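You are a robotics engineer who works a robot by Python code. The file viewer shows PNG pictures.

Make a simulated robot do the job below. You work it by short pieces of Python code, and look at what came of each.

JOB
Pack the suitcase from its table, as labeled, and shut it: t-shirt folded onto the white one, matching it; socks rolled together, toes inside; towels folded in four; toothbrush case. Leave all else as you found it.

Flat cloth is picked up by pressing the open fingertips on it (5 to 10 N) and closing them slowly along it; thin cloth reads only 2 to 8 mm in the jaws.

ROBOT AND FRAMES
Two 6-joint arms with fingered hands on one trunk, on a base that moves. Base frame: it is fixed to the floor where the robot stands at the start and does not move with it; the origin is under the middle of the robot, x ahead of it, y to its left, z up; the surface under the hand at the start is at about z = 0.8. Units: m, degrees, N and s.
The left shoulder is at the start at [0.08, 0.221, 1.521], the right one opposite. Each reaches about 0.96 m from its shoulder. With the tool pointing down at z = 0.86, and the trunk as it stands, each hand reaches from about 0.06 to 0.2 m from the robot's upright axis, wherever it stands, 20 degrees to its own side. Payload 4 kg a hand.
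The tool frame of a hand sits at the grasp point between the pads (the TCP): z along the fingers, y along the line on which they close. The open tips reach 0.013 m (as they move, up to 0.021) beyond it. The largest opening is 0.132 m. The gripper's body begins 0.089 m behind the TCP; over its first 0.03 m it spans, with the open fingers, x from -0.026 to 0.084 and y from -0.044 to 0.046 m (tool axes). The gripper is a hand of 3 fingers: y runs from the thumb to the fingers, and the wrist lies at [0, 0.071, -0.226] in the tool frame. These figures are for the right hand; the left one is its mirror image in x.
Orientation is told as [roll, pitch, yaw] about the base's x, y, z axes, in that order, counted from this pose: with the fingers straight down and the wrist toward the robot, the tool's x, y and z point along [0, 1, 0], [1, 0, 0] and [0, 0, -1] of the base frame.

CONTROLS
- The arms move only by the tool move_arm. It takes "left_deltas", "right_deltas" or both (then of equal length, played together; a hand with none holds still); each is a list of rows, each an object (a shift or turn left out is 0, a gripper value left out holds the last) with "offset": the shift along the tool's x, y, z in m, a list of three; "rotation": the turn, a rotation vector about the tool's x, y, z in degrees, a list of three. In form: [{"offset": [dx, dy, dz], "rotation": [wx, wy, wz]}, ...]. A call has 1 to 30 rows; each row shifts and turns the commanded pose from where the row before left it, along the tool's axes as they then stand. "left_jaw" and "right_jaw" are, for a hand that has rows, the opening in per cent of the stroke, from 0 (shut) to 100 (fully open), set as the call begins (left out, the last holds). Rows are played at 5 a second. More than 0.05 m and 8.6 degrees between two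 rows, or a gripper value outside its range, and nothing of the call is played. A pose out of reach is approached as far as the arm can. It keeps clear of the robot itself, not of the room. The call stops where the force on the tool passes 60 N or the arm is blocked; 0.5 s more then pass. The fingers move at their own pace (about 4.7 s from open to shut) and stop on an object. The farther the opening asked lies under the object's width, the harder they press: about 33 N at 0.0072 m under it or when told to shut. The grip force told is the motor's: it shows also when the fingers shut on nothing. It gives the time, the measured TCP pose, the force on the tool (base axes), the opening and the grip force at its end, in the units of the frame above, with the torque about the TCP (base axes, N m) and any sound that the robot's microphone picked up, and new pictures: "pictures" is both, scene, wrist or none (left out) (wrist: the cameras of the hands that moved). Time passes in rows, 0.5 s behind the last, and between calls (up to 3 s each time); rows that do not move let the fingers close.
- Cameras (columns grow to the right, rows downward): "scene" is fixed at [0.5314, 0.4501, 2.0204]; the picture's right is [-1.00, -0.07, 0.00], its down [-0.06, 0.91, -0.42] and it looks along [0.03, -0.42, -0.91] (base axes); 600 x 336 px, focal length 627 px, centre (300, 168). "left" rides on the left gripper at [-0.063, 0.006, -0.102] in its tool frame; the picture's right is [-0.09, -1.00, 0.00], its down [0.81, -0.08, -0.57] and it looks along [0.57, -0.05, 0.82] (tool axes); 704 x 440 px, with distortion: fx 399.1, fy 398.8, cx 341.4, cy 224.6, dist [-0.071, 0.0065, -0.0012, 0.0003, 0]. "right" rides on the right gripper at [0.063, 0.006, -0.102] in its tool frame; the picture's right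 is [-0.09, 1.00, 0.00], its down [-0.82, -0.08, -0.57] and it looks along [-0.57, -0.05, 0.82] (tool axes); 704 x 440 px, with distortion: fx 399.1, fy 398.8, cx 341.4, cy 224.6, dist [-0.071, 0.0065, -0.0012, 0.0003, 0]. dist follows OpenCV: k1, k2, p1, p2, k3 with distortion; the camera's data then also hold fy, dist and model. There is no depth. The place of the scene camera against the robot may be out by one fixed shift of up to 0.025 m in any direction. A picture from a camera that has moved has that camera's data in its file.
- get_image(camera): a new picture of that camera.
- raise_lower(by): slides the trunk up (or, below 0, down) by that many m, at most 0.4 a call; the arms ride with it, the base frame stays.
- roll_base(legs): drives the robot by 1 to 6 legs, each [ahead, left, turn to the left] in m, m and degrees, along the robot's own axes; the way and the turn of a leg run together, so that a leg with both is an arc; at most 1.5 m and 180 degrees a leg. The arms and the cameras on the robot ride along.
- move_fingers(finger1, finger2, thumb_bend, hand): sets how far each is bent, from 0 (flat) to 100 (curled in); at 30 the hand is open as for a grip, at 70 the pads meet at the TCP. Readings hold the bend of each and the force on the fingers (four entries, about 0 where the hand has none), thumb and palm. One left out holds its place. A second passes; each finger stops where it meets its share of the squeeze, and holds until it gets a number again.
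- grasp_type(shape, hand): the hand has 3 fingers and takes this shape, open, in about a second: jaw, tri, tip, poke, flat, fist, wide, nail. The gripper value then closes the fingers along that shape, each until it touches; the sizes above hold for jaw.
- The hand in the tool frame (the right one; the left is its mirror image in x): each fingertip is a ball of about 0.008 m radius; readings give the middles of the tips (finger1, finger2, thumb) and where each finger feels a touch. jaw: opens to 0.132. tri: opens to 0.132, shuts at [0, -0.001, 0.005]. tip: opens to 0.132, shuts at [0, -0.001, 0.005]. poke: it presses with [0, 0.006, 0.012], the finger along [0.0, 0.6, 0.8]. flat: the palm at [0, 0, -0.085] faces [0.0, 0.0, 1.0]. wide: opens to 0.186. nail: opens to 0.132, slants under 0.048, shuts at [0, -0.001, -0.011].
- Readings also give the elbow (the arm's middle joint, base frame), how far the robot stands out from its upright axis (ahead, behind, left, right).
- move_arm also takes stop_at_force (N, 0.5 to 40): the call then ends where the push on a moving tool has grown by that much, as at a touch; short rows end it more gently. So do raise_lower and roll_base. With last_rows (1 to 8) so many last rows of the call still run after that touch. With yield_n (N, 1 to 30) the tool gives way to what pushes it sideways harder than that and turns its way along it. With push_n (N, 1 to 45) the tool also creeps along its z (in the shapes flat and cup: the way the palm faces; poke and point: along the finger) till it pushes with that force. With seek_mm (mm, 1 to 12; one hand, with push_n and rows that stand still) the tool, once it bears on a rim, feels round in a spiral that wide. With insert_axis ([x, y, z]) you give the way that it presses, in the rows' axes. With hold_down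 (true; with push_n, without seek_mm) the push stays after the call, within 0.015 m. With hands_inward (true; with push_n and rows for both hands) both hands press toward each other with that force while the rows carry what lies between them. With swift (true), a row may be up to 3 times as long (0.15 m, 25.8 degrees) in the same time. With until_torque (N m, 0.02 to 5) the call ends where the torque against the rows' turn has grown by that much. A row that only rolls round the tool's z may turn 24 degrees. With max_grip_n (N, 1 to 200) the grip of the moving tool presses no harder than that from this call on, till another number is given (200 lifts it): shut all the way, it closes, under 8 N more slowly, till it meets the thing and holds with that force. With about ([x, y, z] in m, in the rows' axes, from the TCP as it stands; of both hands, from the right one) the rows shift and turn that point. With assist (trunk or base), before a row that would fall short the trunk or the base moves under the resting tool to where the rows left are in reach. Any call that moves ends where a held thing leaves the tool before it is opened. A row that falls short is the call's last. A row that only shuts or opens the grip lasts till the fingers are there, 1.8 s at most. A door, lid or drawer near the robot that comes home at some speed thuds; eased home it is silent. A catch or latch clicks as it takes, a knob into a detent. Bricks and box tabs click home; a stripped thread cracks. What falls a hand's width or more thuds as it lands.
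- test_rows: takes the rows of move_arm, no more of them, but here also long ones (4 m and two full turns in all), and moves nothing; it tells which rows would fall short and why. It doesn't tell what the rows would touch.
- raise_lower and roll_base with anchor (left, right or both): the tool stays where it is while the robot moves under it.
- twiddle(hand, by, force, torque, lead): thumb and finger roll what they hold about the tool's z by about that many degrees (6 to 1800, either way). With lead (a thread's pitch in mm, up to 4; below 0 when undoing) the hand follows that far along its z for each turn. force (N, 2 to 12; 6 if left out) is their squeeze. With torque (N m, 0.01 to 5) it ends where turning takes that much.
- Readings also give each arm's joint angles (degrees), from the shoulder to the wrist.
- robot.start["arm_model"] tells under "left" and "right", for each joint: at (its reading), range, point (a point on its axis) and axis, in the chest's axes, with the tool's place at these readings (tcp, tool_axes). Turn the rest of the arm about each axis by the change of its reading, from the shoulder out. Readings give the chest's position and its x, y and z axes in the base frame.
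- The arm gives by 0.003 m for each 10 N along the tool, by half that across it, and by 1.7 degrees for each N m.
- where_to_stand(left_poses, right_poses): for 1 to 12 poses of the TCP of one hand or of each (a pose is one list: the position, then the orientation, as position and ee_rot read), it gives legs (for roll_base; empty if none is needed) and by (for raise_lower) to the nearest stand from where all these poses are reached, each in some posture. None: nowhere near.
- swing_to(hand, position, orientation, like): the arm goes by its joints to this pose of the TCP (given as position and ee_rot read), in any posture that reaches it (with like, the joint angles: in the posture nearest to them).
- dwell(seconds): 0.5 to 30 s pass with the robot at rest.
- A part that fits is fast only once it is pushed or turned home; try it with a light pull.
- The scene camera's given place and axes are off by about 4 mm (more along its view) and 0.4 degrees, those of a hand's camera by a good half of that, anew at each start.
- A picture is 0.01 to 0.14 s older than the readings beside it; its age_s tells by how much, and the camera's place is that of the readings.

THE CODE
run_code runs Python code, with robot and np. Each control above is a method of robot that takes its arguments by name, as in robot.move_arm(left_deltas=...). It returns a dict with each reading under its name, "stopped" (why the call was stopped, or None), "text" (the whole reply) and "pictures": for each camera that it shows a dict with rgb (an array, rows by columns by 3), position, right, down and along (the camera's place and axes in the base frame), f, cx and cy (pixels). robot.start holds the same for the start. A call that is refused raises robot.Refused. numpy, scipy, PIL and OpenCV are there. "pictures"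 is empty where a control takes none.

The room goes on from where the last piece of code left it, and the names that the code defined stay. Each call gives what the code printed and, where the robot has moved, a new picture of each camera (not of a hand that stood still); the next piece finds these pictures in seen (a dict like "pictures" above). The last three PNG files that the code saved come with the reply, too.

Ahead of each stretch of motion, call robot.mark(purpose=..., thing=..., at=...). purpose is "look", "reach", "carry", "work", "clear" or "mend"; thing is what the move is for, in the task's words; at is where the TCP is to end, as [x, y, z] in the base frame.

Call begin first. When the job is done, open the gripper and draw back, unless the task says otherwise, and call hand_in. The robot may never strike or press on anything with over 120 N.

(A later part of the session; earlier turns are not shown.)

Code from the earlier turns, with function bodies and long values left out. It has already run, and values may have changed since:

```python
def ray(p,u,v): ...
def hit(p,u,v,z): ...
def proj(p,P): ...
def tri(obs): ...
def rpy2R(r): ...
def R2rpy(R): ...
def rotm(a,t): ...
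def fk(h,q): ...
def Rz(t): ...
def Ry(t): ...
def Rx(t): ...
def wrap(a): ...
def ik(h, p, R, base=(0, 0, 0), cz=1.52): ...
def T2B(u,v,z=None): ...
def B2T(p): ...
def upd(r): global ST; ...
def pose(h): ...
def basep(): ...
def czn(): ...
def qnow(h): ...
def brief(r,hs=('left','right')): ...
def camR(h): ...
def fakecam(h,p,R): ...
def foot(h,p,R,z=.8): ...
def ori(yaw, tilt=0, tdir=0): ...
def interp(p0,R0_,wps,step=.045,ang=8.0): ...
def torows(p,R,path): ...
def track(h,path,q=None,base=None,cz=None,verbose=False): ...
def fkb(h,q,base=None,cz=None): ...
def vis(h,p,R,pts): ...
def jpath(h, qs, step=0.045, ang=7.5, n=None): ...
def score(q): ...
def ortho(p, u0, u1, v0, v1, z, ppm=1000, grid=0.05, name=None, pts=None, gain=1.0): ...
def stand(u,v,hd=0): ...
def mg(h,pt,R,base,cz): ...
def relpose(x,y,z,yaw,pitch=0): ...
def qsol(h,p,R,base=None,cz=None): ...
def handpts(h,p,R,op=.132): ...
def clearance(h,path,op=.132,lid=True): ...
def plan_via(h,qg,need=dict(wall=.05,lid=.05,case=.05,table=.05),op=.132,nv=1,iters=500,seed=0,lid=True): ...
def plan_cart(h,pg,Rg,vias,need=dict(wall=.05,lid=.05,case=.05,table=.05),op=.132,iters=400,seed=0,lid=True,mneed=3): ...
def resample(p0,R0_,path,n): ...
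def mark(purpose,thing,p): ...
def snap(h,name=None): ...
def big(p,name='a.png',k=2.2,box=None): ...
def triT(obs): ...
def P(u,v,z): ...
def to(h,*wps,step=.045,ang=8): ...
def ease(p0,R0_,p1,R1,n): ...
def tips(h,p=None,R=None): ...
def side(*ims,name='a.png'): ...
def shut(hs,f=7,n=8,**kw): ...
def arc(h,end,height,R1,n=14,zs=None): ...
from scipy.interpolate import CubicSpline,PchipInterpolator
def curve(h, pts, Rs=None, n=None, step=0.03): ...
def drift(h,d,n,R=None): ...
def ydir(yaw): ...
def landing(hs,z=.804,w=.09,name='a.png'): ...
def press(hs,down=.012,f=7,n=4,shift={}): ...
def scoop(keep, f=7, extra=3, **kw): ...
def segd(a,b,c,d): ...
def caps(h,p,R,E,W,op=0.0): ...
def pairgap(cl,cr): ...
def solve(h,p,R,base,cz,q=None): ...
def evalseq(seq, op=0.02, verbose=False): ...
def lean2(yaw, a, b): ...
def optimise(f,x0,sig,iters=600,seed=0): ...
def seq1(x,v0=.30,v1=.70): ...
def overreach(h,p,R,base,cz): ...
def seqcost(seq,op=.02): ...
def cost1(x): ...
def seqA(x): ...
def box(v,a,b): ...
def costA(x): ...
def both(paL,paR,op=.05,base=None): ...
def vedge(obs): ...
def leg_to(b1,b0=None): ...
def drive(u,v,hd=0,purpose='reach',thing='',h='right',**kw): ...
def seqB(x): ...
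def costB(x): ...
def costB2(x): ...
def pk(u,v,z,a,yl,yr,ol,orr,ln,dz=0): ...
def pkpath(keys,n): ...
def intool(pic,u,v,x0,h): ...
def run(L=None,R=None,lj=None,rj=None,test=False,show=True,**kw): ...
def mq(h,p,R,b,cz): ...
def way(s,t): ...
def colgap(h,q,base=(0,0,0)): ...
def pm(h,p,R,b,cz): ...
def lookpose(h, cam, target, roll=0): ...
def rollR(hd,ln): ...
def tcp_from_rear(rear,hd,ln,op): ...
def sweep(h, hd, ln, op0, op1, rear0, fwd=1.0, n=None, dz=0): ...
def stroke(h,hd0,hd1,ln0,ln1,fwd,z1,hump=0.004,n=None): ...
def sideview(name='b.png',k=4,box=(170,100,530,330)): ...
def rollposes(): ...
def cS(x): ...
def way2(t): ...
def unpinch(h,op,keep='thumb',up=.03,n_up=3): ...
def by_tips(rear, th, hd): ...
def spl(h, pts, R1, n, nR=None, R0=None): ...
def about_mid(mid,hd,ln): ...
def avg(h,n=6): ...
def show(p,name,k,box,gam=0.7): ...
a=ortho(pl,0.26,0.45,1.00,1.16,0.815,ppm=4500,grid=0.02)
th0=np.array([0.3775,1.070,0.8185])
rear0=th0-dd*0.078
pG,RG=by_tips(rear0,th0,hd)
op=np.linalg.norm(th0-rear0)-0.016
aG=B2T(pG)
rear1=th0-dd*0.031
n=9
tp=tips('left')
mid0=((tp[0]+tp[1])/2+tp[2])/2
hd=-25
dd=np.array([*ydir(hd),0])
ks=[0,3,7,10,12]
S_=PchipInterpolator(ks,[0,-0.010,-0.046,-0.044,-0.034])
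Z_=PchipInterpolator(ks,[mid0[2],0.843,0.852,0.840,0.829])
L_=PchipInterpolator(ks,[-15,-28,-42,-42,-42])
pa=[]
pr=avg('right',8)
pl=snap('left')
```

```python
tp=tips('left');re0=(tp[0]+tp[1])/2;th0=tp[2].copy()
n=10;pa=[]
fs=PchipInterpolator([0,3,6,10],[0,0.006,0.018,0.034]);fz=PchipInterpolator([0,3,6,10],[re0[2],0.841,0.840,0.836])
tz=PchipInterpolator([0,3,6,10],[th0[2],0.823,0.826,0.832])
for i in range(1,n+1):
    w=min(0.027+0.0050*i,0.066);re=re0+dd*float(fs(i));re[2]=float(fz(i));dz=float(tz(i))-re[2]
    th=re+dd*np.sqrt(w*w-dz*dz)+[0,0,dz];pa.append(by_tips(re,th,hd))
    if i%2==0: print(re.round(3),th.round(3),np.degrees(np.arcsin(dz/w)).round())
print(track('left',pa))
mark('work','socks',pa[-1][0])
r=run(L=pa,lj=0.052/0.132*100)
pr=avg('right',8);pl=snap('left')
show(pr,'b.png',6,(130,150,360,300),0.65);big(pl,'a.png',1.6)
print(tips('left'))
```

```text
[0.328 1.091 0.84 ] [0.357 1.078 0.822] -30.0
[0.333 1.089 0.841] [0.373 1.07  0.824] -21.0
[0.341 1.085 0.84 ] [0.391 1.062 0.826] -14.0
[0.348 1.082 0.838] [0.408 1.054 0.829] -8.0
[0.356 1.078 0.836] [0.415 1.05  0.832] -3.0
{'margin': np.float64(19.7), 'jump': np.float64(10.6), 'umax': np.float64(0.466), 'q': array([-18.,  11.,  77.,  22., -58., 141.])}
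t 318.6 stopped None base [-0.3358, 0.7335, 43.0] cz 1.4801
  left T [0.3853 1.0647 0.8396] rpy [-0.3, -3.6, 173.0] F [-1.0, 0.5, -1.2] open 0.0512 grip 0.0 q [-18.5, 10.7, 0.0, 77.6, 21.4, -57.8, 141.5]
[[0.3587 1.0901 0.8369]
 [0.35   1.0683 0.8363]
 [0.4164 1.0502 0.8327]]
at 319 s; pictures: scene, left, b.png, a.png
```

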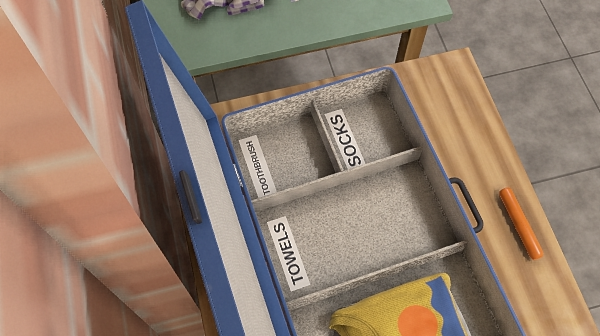

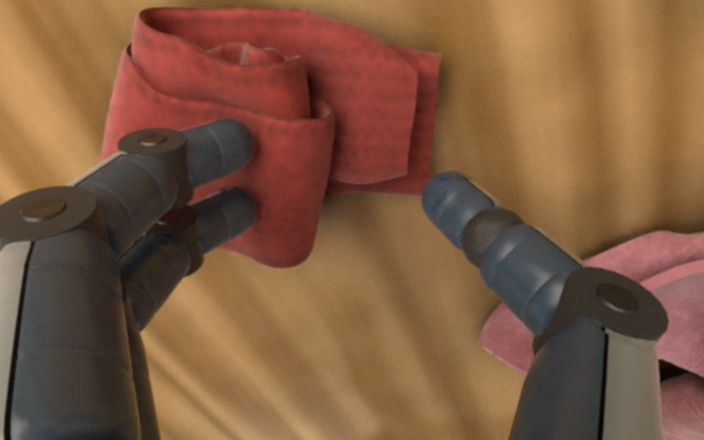

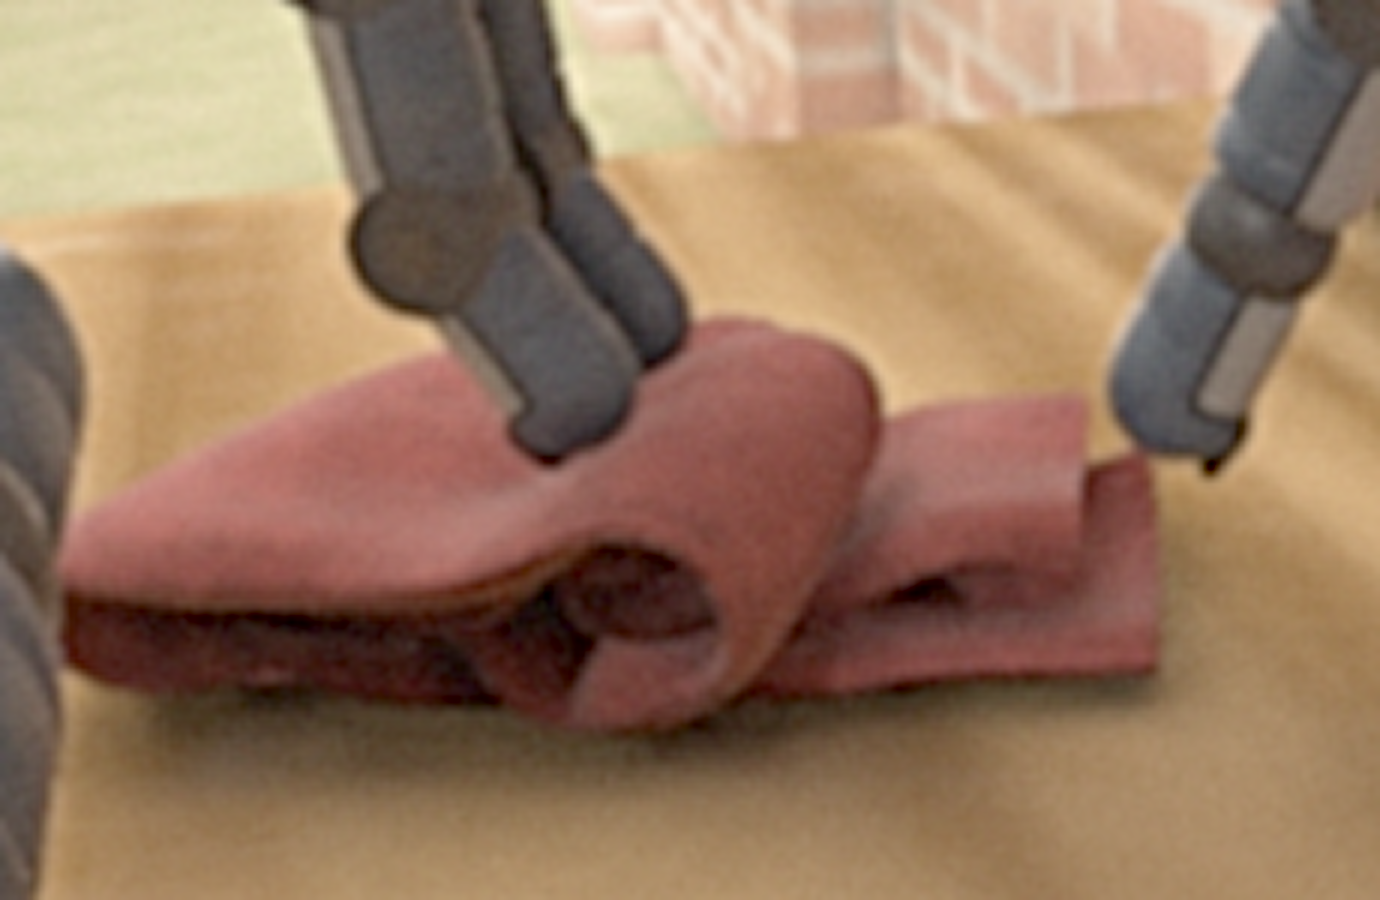

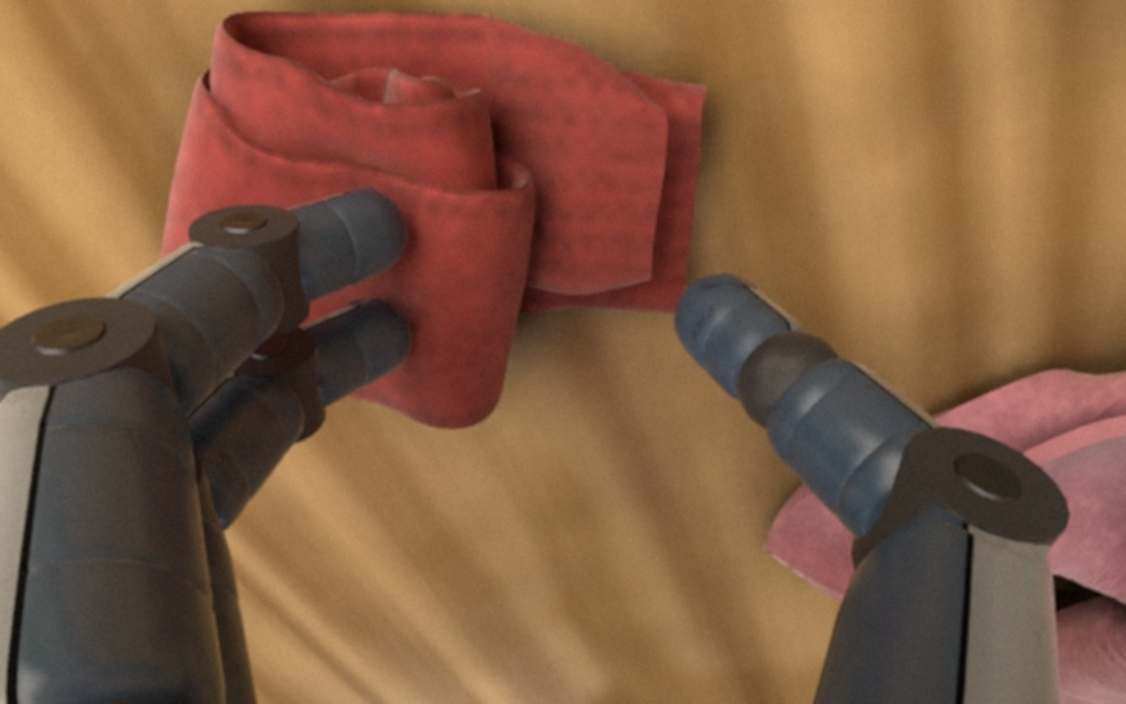

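```python
a=ortho(pl,0.26,0.45,1.00,1.16,0.82,ppm=4500,grid=0.02);a.save('a.png')
print('B far crease',B2T(hit(pl,127,48,0.815)),'A far',B2T(hit(pl,140,10,0.818)),'crease mid',B2T(hit(pl,103,145,0.812)))
print('front near',triT([(pl,312,255),(pr,130+722/6,150+630/6)]),'front far',triT([(pl,334,113),(pr,130+880/6,150+400/6)]))
print('cuff',B2T(hit(pl,441,54,0.806)),B2T(hit(pl,429,194,0.806)))
print('near crease',B2T(hit(pr,130+55/6,150+620/6,0.81)))
```

```text
B far crease [0.3338 1.125  0.815 ] A far [0.3459 1.1324 0.818 ] crease mid [0.3019 1.0999 0.812 ]
front near (array([0.3604, 1.0345, 0.8204]), [0.0005, 0.0005]) front far (array([0.3893, 1.0859, 0.8231]), [0.0004, 0.0004])
cuff [0.4258 1.0882 0.806 ] [0.4102 1.0388 0.806 ]
near crease [0.2912 1.0867 0.81  ]
at 319 s; pictures: a.png
```

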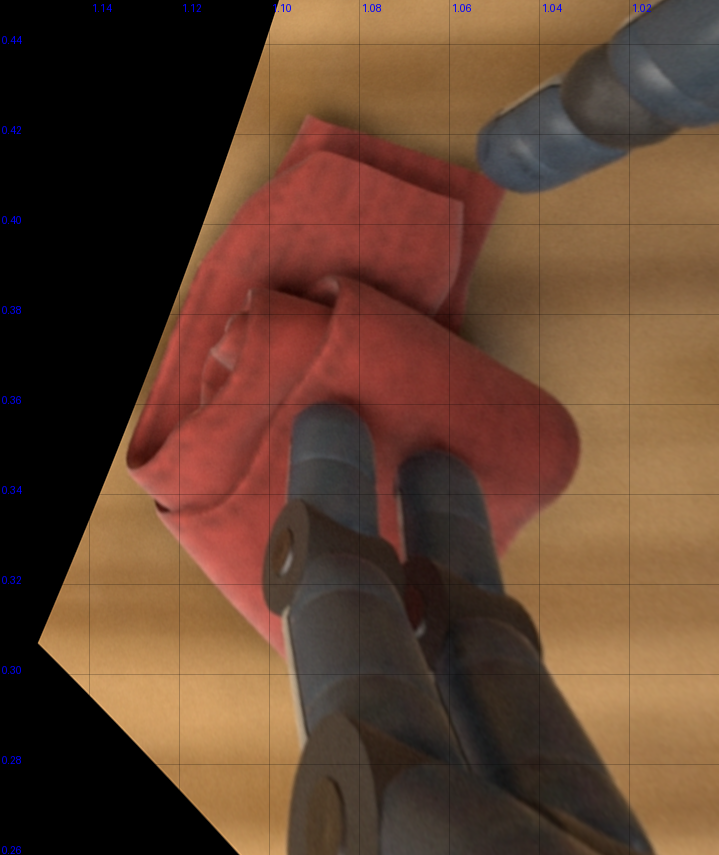

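```python
hd=-30;dd=np.array([*ydir(hd),0])
rear0=np.array([0.3007,1.113,0.809]);th0=rear0+dd*0.103;th0[2]=0.8215
pG,RG=by_tips(rear0,th0,hd);op=np.linalg.norm(th0-rear0)-0.016
a0=B2T(pose('left')[0]);aG=B2T(pG)
pa=spl('left',[a0+[0.002,0,0.016],a0*0.4+aG*0.6+[0,0,0.040],aG+[0.001,0,0.024],aG],RG,10,7)
for p,R in pa: print(B2T(p),tips('left',p,R)[1].round(3))
print(op,th0,track('left',pa))
mark('reach','socks',pG)
r=run(L=pa,lj=op/0.132*100)
pr=avg('right',4);show(pr,'c.png',5,(110,150,360,300),0.65)
n=13;pa=[];hd1=-23;d1=np.array([*ydir(hd1),0])
rear1=rear0+dd*0.006;th1=rear1+d1*0.035;th1[2]=0.8205
for i in range(1,n+1):
    t=i/n;re=rear0+(rear1-rear0)*t;h_=hd+(hd1-hd)*t;th=re+np.array([*ydir(h_),0])*(0.103+(0.035-0.103)*t);th[2]=th0[2]+(th1[2]-th0[2])*t
    pa.append(by_tips(re,th,h_))
mark('work','socks',pa[-1][0])
r=run(L=pa,lj=0.021/0.132*100)
pr=avg('right',8);pl=snap('left')
show(pr,'b.png',6,(110,150,340,300),0.65);big(pl,'a.png',1.6)
print(tips('left'))
```

```text
[0.3882 1.0639 0.8476] [0.353 1.068 0.843]
[0.3873 1.0647 0.8556] [0.352 1.069 0.851]
[0.3804 1.0684 0.863 ] [0.346 1.073 0.857]
[0.3698 1.0738 0.8678] [0.335 1.079 0.861]
[0.3595 1.0793 0.8674] [0.325 1.085 0.86 ]
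[0.352  1.0836 0.8607] [0.318 1.089 0.852]
[0.3473 1.0866 0.8504] [0.313 1.093 0.841]
[0.345  1.088  0.8395] [0.311 1.094 0.83 ]
[0.3445 1.0881 0.8296] [0.311 1.094 0.82 ]
[0.3448 1.0876 0.8202] [0.311 1.093 0.811]
0.0877557227337364 [0.3899 1.0615 0.8215] {'margin': np.float64(31.9), 'jump': np.float64(4.0), 'umax': np.float64(0.468), 'q': array([-10.,   2.,  83.,  39., -55., 120.])}
t 321.0 stopped None base [-0.3358, 0.7335, 43.0] cz 1.4802
  left T [0.3447 1.0875 0.821 ] rpy [0.2, 7.2, 168.3] F [-0.1, 1.3, 3.8] open 0.0877 grip 0.0 q [-9.8, 1.4, 0.0, 83.2, 39.8, -54.7, 120.1]
t 325.4 stopped None base [-0.3358, 0.7335, 43.0] cz 1.4801
  left T [0.3204 1.1039 0.8184] rpy [-0.1, 18.0, 175.1] F [-1.1, 0.4, 1.4] open 0.0146 grip 0.9 q [-3.4, -6.3, 0.0, 87.1, 54.4, -47.1, 108.7]
[[0.313  1.1196 0.8079]
 [0.3018 1.099  0.8083]
 [0.335  1.0983 0.8191]]
at 325 s; pictures: scene, left, c.png, b.png, a.png
```

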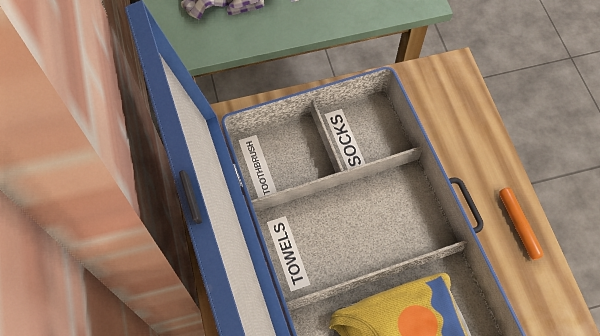

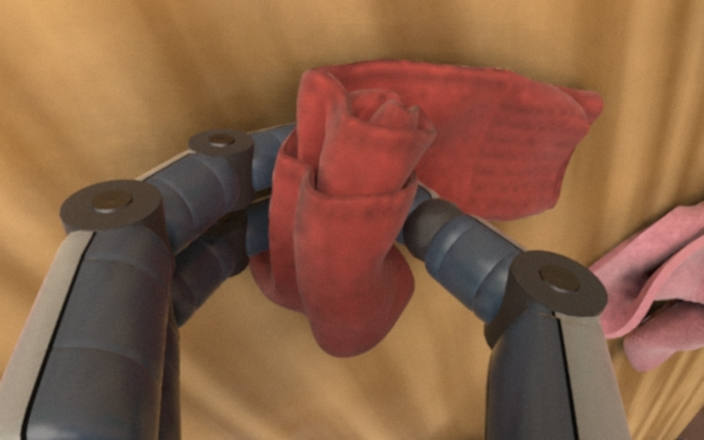

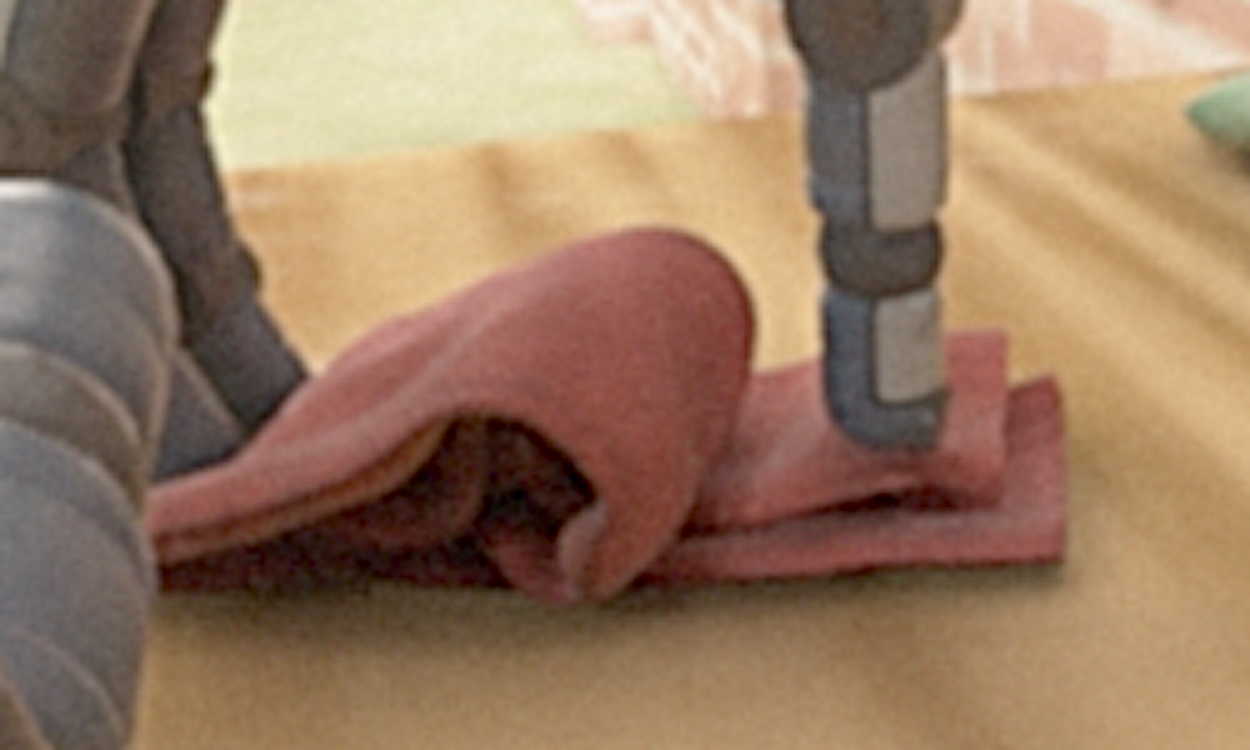

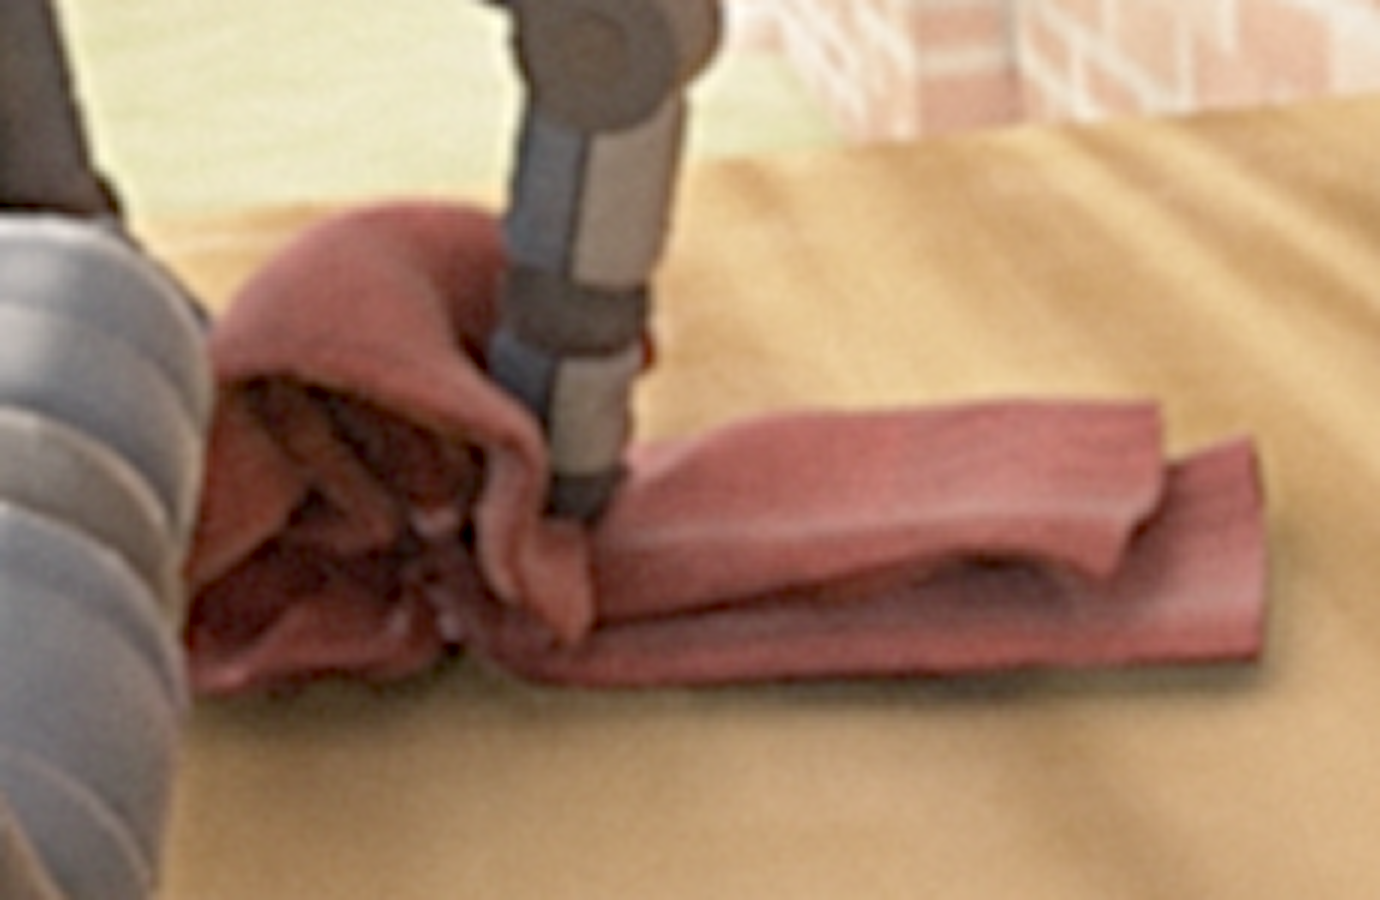

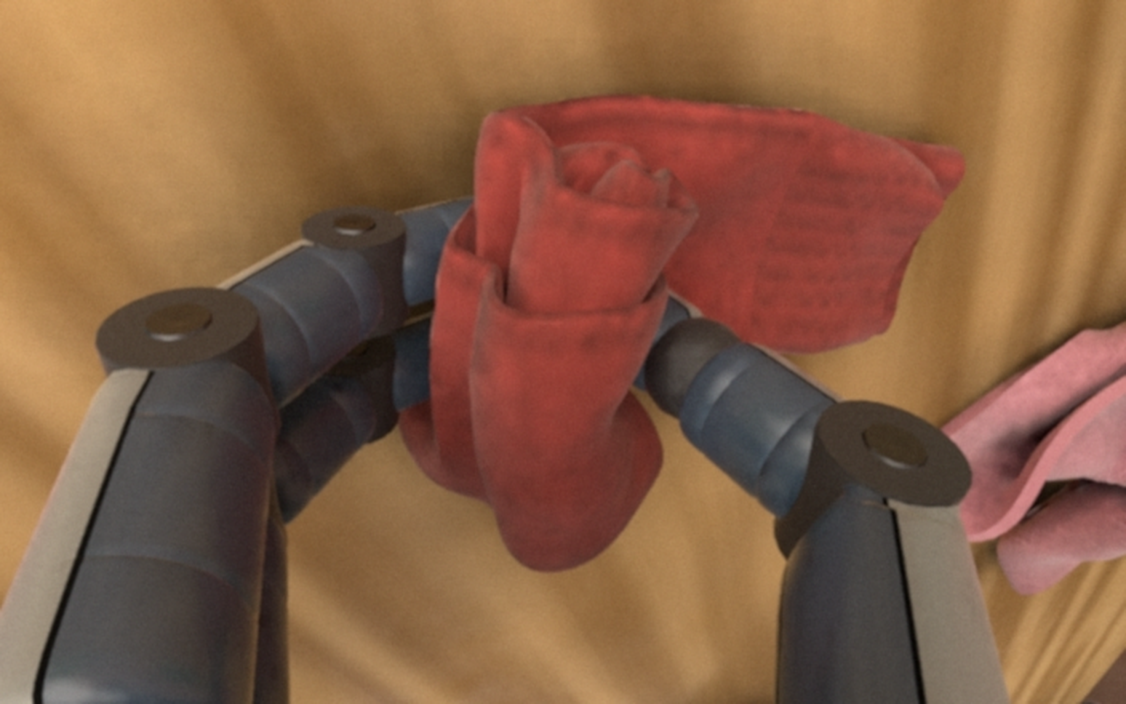

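```python
hd=-22;dd=np.array([*ydir(hd),0])
tp=tips('left');th0=tp[2].copy();w=0.030
th1=th0+dd*0.018;th1[2]=0.8215
n=9;pa=[]
for i in range(1,n+1):
    t=i/n;ln=18-61*t;th=th0+(th1-th0)*t;th[2]+=0.003*np.sin(np.pi*t)
    re=th-(dd*np.cos(np.radians(ln))+[0,0,np.sin(np.radians(ln))])*w
    pa.append(by_tips(re,th,hd))
print(track('left',pa),B2T(pa[-1][0]))
mark('work','socks',pa[-1][0])
r=run(L=pa)
pr=avg('right',8);pl=snap('left')
show(pr,'b.png',6,(130,140,360,300),0.65);big(pl,'a.png',1.6)
print(tips('left'))
```

```text
{'margin': np.float64(15.8), 'jump': np.float64(14.4), 'umax': np.float64(0.499), 'q': array([-23.,  33.,  40.,  -1., -76., 156.])} [0.3447 1.0944 0.8354]
t 327.9 stopped None base [-0.3358, 0.7335, 43.0] cz 1.4801
  left T [0.3454 1.0937 0.8356] rpy [0.1, -42.8, 176.3] F [-0.6, 1.1, -0.3] open 0.0143 grip 0.9 q [-22.9, 32.3, 0.0, 41.2, -1.1, -76.0, 156.4]
[[0.3353 1.1102 0.8418]
 [0.3259 1.0887 0.844 ]
 [0.3532 1.0911 0.8223]]
at 328 s; pictures: scene, left, b.png, a.png
```

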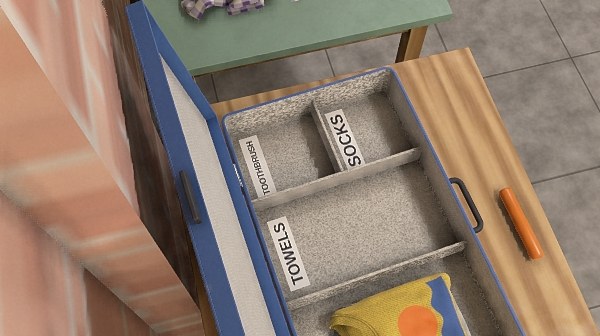

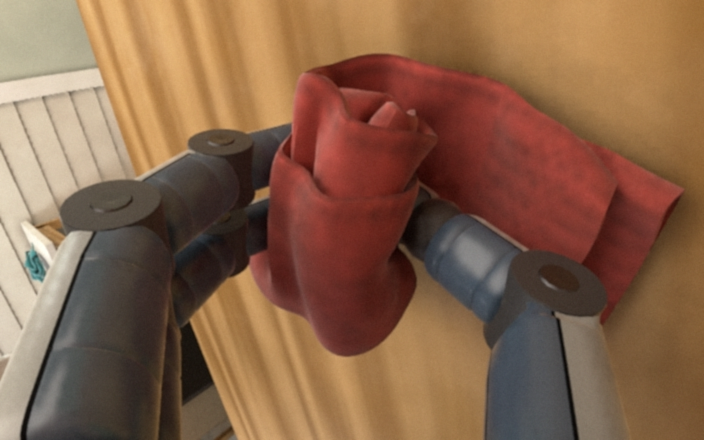

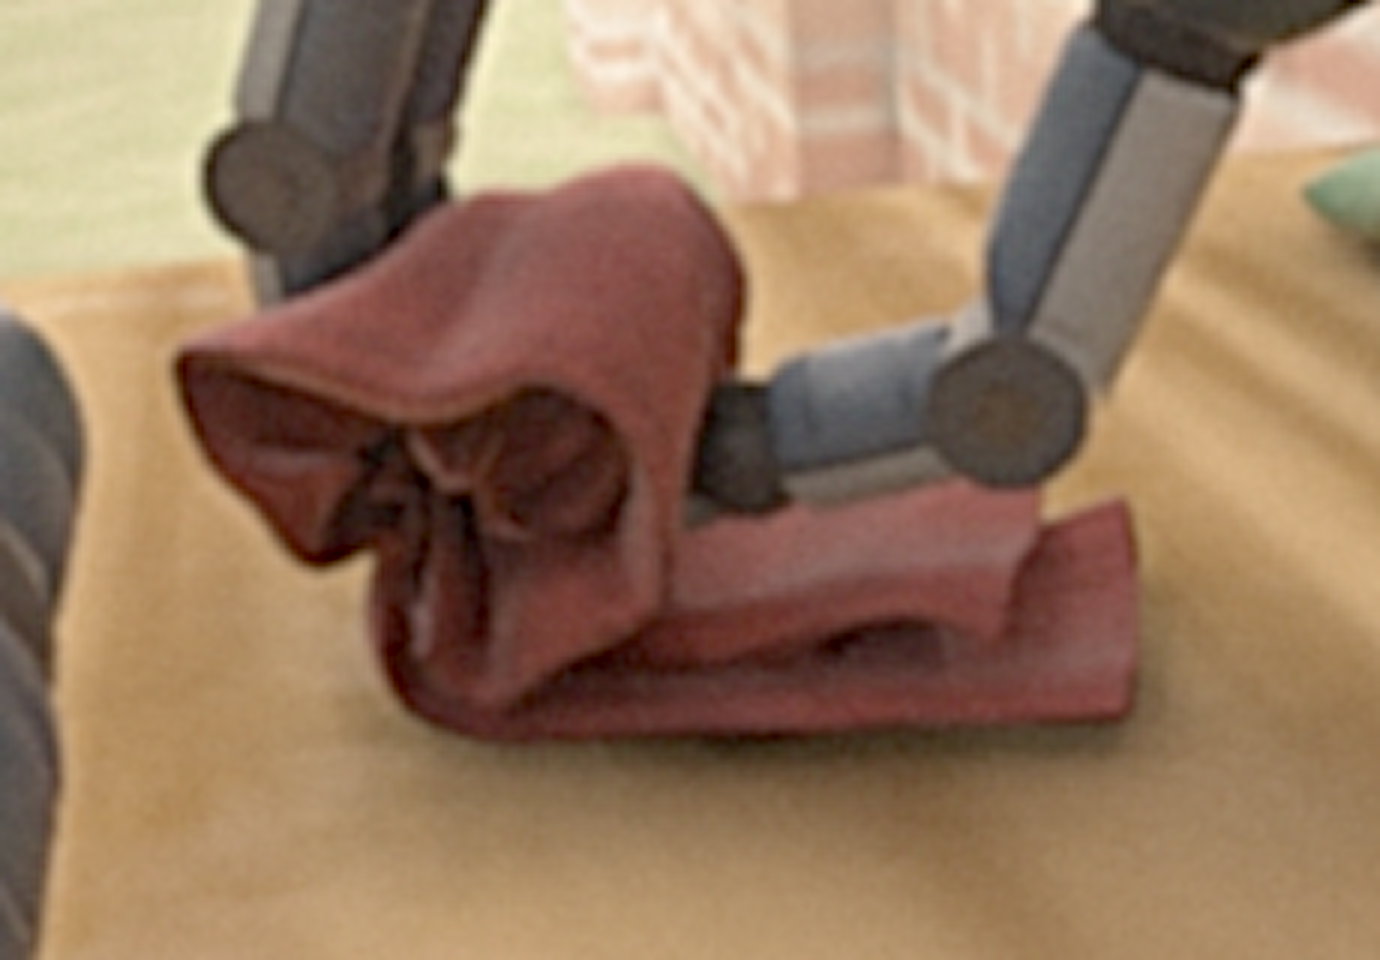

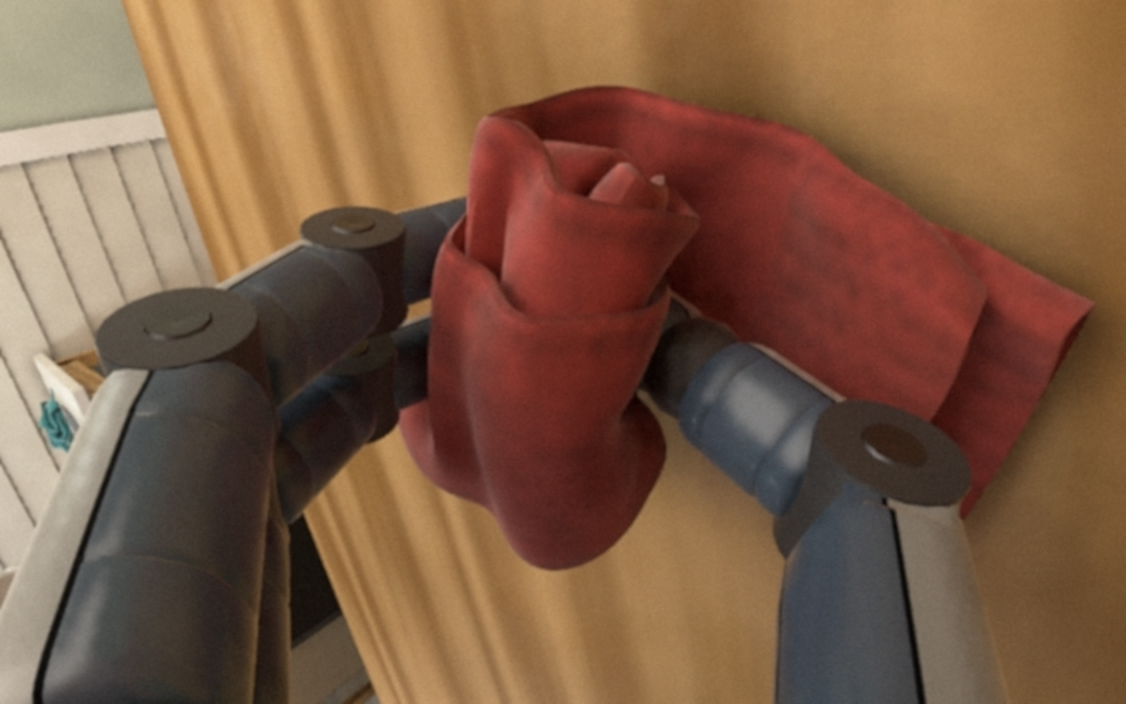

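```python
tp=tips('left');re0=(tp[0]+tp[1])/2;th0=tp[2].copy()
n=12;pa=[]
fs=PchipInterpolator([0,3,7,12],[0,0.010,0.030,0.052]);fz=PchipInterpolator([0,3,7,12],[re0[2],0.846,0.846,0.841])
tz=PchipInterpolator([0,3,7,12],[th0[2],0.823,0.826,0.834])
for i in range(1,n+1):
    w=min(0.030+0.0050*i,0.070);re=re0+dd*float(fs(i));re[2]=float(fz(i));dz=float(tz(i))-re[2]
    th=re+dd*np.sqrt(w*w-dz*dz)+[0,0,dz];pa.append(by_tips(re,th,hd))
    if i%2==0: print(re.round(3),th.round(3),np.degrees(np.arcsin(dz/w)).round())
print(track('left',pa))
mark('work','socks',pa[-1][0])
r=run(L=pa,lj=0.056/0.132*100)
pr=avg('right',8);pl=snap('left')
show(pr,'b.png',6,(160,140,390,300),0.65);big(pl,'a.png',1.6)
print(tips('left'))
```

```text
[0.336 1.097 0.846] [0.367 1.085 0.823] -35.0
[0.344 1.094 0.846] [0.385 1.077 0.823] -27.0
[0.354 1.09  0.846] [0.406 1.069 0.825] -20.0
[0.363 1.086 0.846] [0.425 1.061 0.827] -15.0
[0.371 1.083 0.844] [0.435 1.057 0.83 ] -11.0
[0.379 1.08  0.841] [0.443 1.054 0.834] -6.0
{'margin': np.float64(16.7), 'jump': np.float64(6.6), 'umax': np.float64(0.492), 'q': array([-19.,  16.,  71.,  18., -57., 146.])}
t 331.1 stopped None base [-0.3358, 0.7335, 43.0] cz 1.4801
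  left T [0.4115 1.0676 0.842 ] rpy [-0.2, -5.9, 176.1] F [-1.3, 0.7, -0.6] open 0.0558 grip 0.0 q [-19.3, 16.1, 0.0, 70.9, 17.9, -57.2, 146.4]
[[0.3821 1.0919 0.8408]
 [0.3743 1.0699 0.841 ]
 [0.4461 1.054  0.8341]]
at 331 s; pictures: scene, left, b.png, a.png
```

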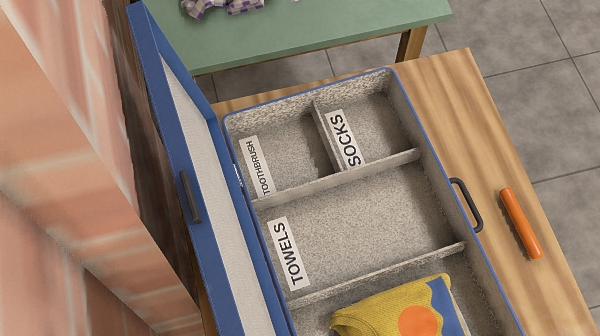

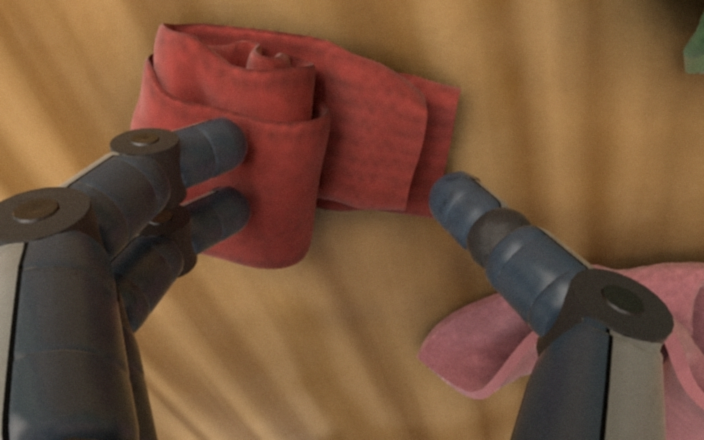

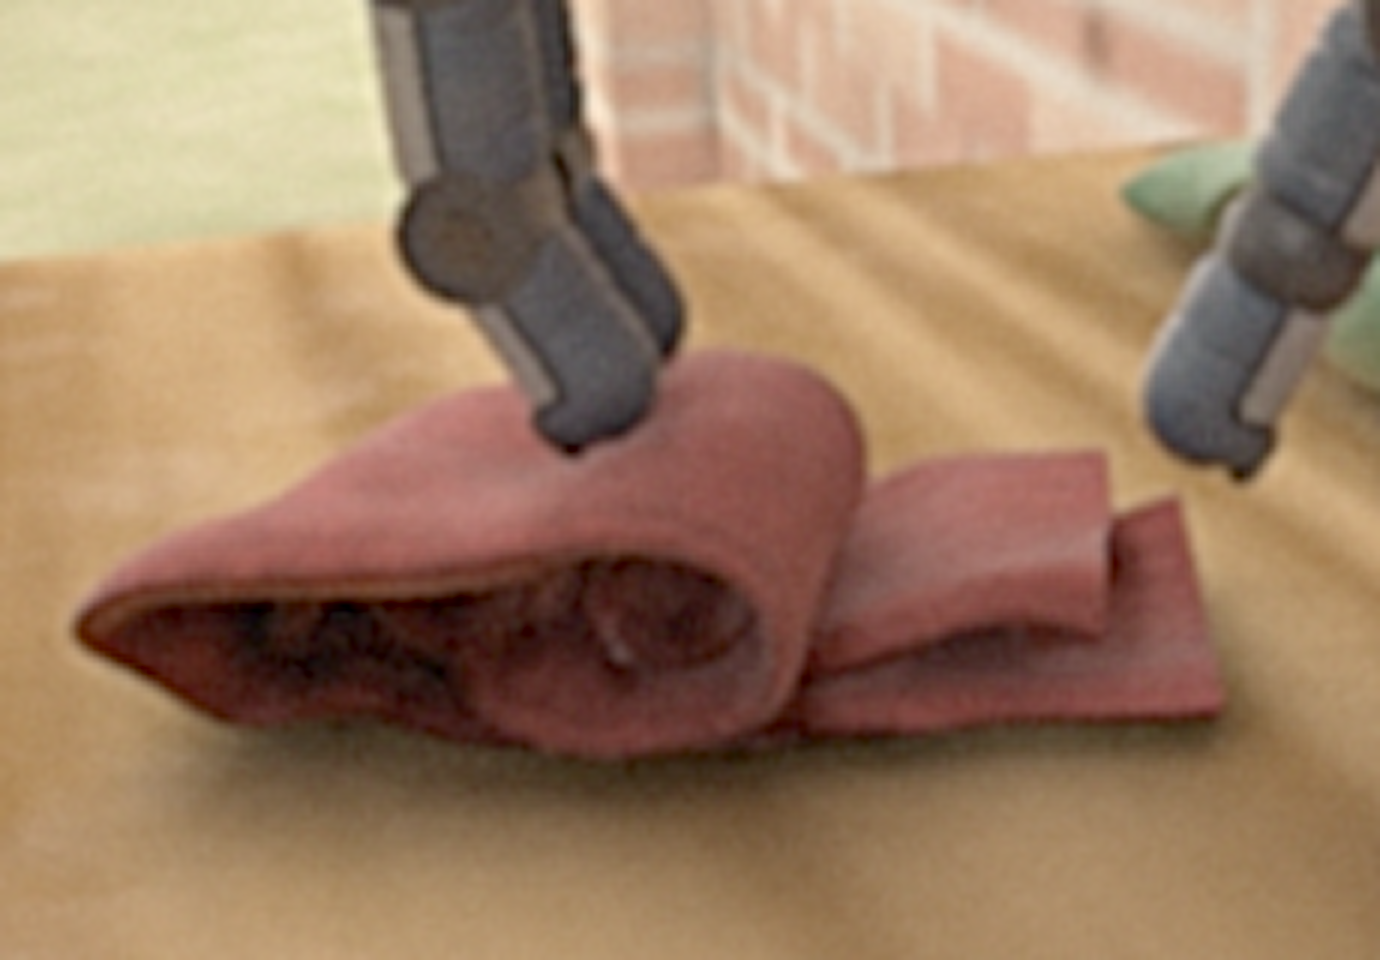

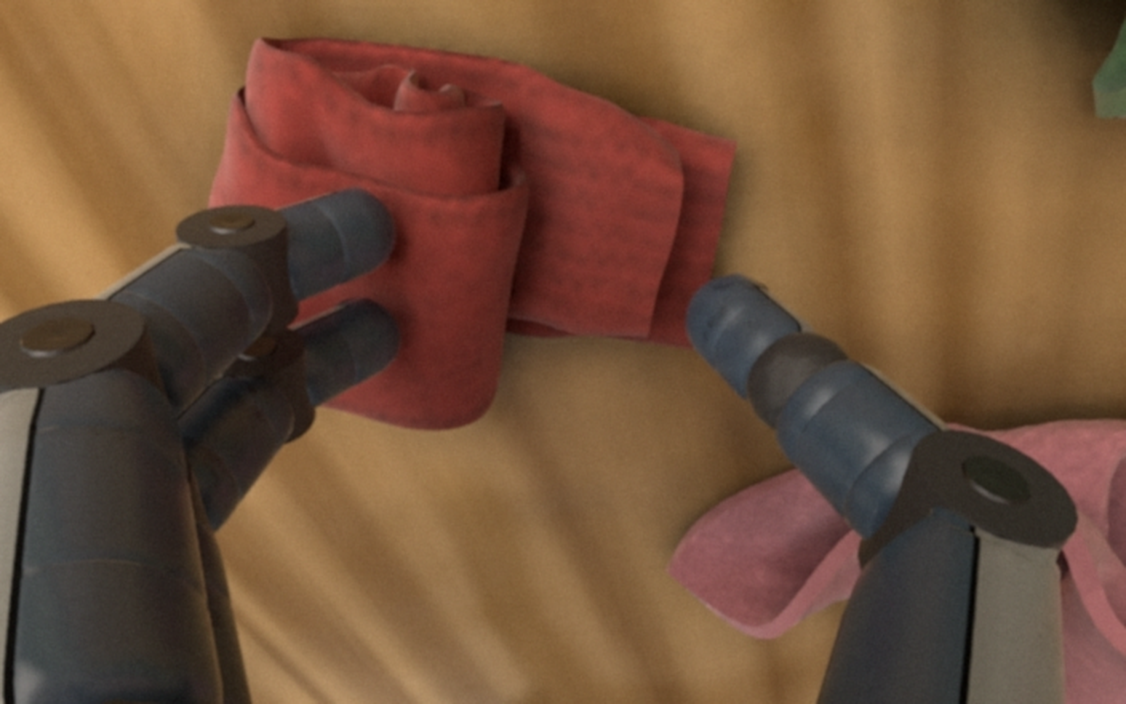

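```python
a=ortho(pl,0.29,0.48,1.00,1.16,0.82,ppm=4500,grid=0.02);a.save('a.png')
print('B far crease',B2T(hit(pl,148,57,0.818)),'A far',B2T(hit(pl,161,24,0.818)),'crease mid',B2T(hit(pl,131,127,0.818)))
print('front near',triT([(pl,310,250),(pr,160+772/6,140+650/6)]),'front far',triT([(pl,329,114),(pr,160+865/6,140+440/6)]))
print('cuff',B2T(hit(pl,460,89,0.806)),B2T(hit(pr,160+1222/6,140+712/6,0.803)))
print('near crease',B2T(hit(pr,160+75/6,140+630/6,0.818)))
```

```text
B far crease [0.3599 1.1205 0.818 ] A far [0.3693 1.1279 0.818 ] crease mid [0.3406 1.1014 0.818 ]
front near (array([0.3858, 1.0363, 0.8195]), [0.0009, 0.0009]) front far (array([0.4114, 1.0881, 0.8218]), [0.0003, 0.0003])
cuff [0.4537 1.0806 0.806 ] [0.4374 1.0348 0.803 ]
near crease [0.3145 1.0736 0.818 ]
at 331 s; pictures: a.png
```

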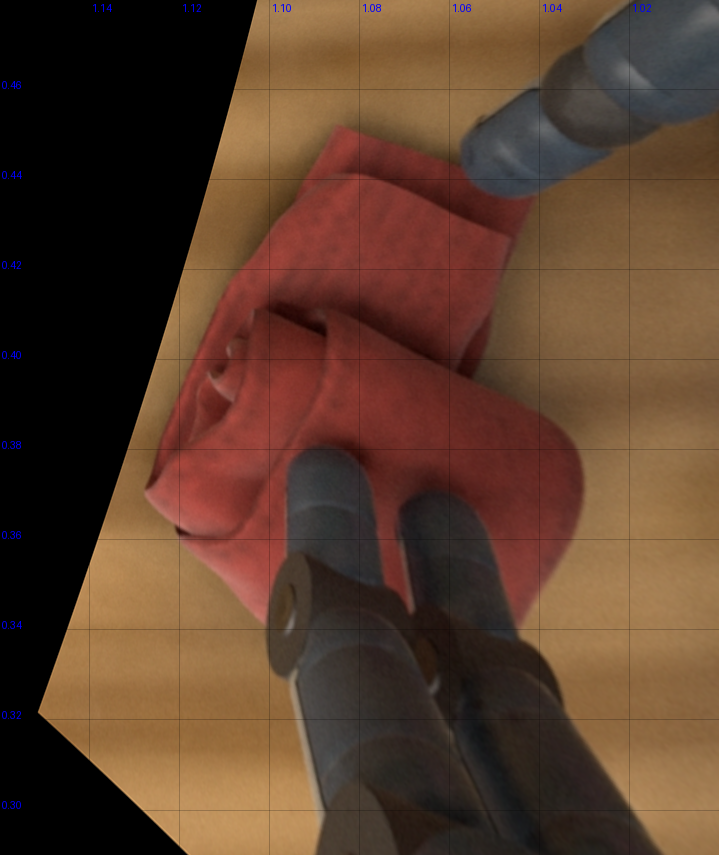

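```python
hd=-40;dd=np.array([*ydir(hd),0]);S=np.array([0.337,1.097,0])
rear0=S-0.018*dd+[0,0,0.8088];th0=S+0.026*dd+[0,0,0.818]
pG,RG=by_tips(rear0,th0,hd);op=np.linalg.norm(th0-rear0)-0.016
a0=B2T(pose('left')[0]);aG=B2T(pG)
pa=spl('left',[a0+[-0.004,0.002,0.018],a0*0.35+aG*0.65+[0,0,0.042],aG+[-0.001,0.001,0.024],aG],RG,10,7)
for p,R in pa[::2]: print(B2T(p),tips('left',p,R)[1].round(3))
print(op,track('left',pa))
mark('reach','socks',pG)
r=run(L=pa,lj=op/0.132*100)
pr=avg('right',6);pl=snap('left')
show(pr,'b.png',6,(120,140,350,300),0.65);big(pl,'a.png',1.6)
print(tips('left'))
```

```text
[0.4114 1.068  0.8518] [0.374 1.072 0.849]
[0.3958 1.0739 0.867 ] [0.36  1.081 0.862]
[0.3646 1.0854 0.8686] [0.33  1.095 0.86 ]
[0.3424 1.0944 0.8515] [0.309 1.107 0.84 ]
[0.3374 1.0962 0.829 ] [0.304 1.109 0.817]
0.028951529451176558 {'margin': np.float64(30.0), 'jump': np.float64(6.9), 'umax': np.float64(0.491), 'q': array([ -4.,   2.,  80.,  51., -62., 103.])}
t 333.6 stopped None base [-0.3358, 0.7335, 43.0] cz 1.4802
  left T [0.3389 1.0949 0.8192] rpy [-0.2, 12.0, 158.2] F [-1.5, 0.9, 1.0] open 0.0285 grip 0.1 q [-4.9, 1.7, 0.0, 81.1, 50.6, -61.9, 103.2]
[[0.3313 1.1176 0.8091]
 [0.3148 1.0997 0.81  ]
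 [0.3566 1.0797 0.8195]]
at 334 s; pictures: scene, left, b.png, a.png
```

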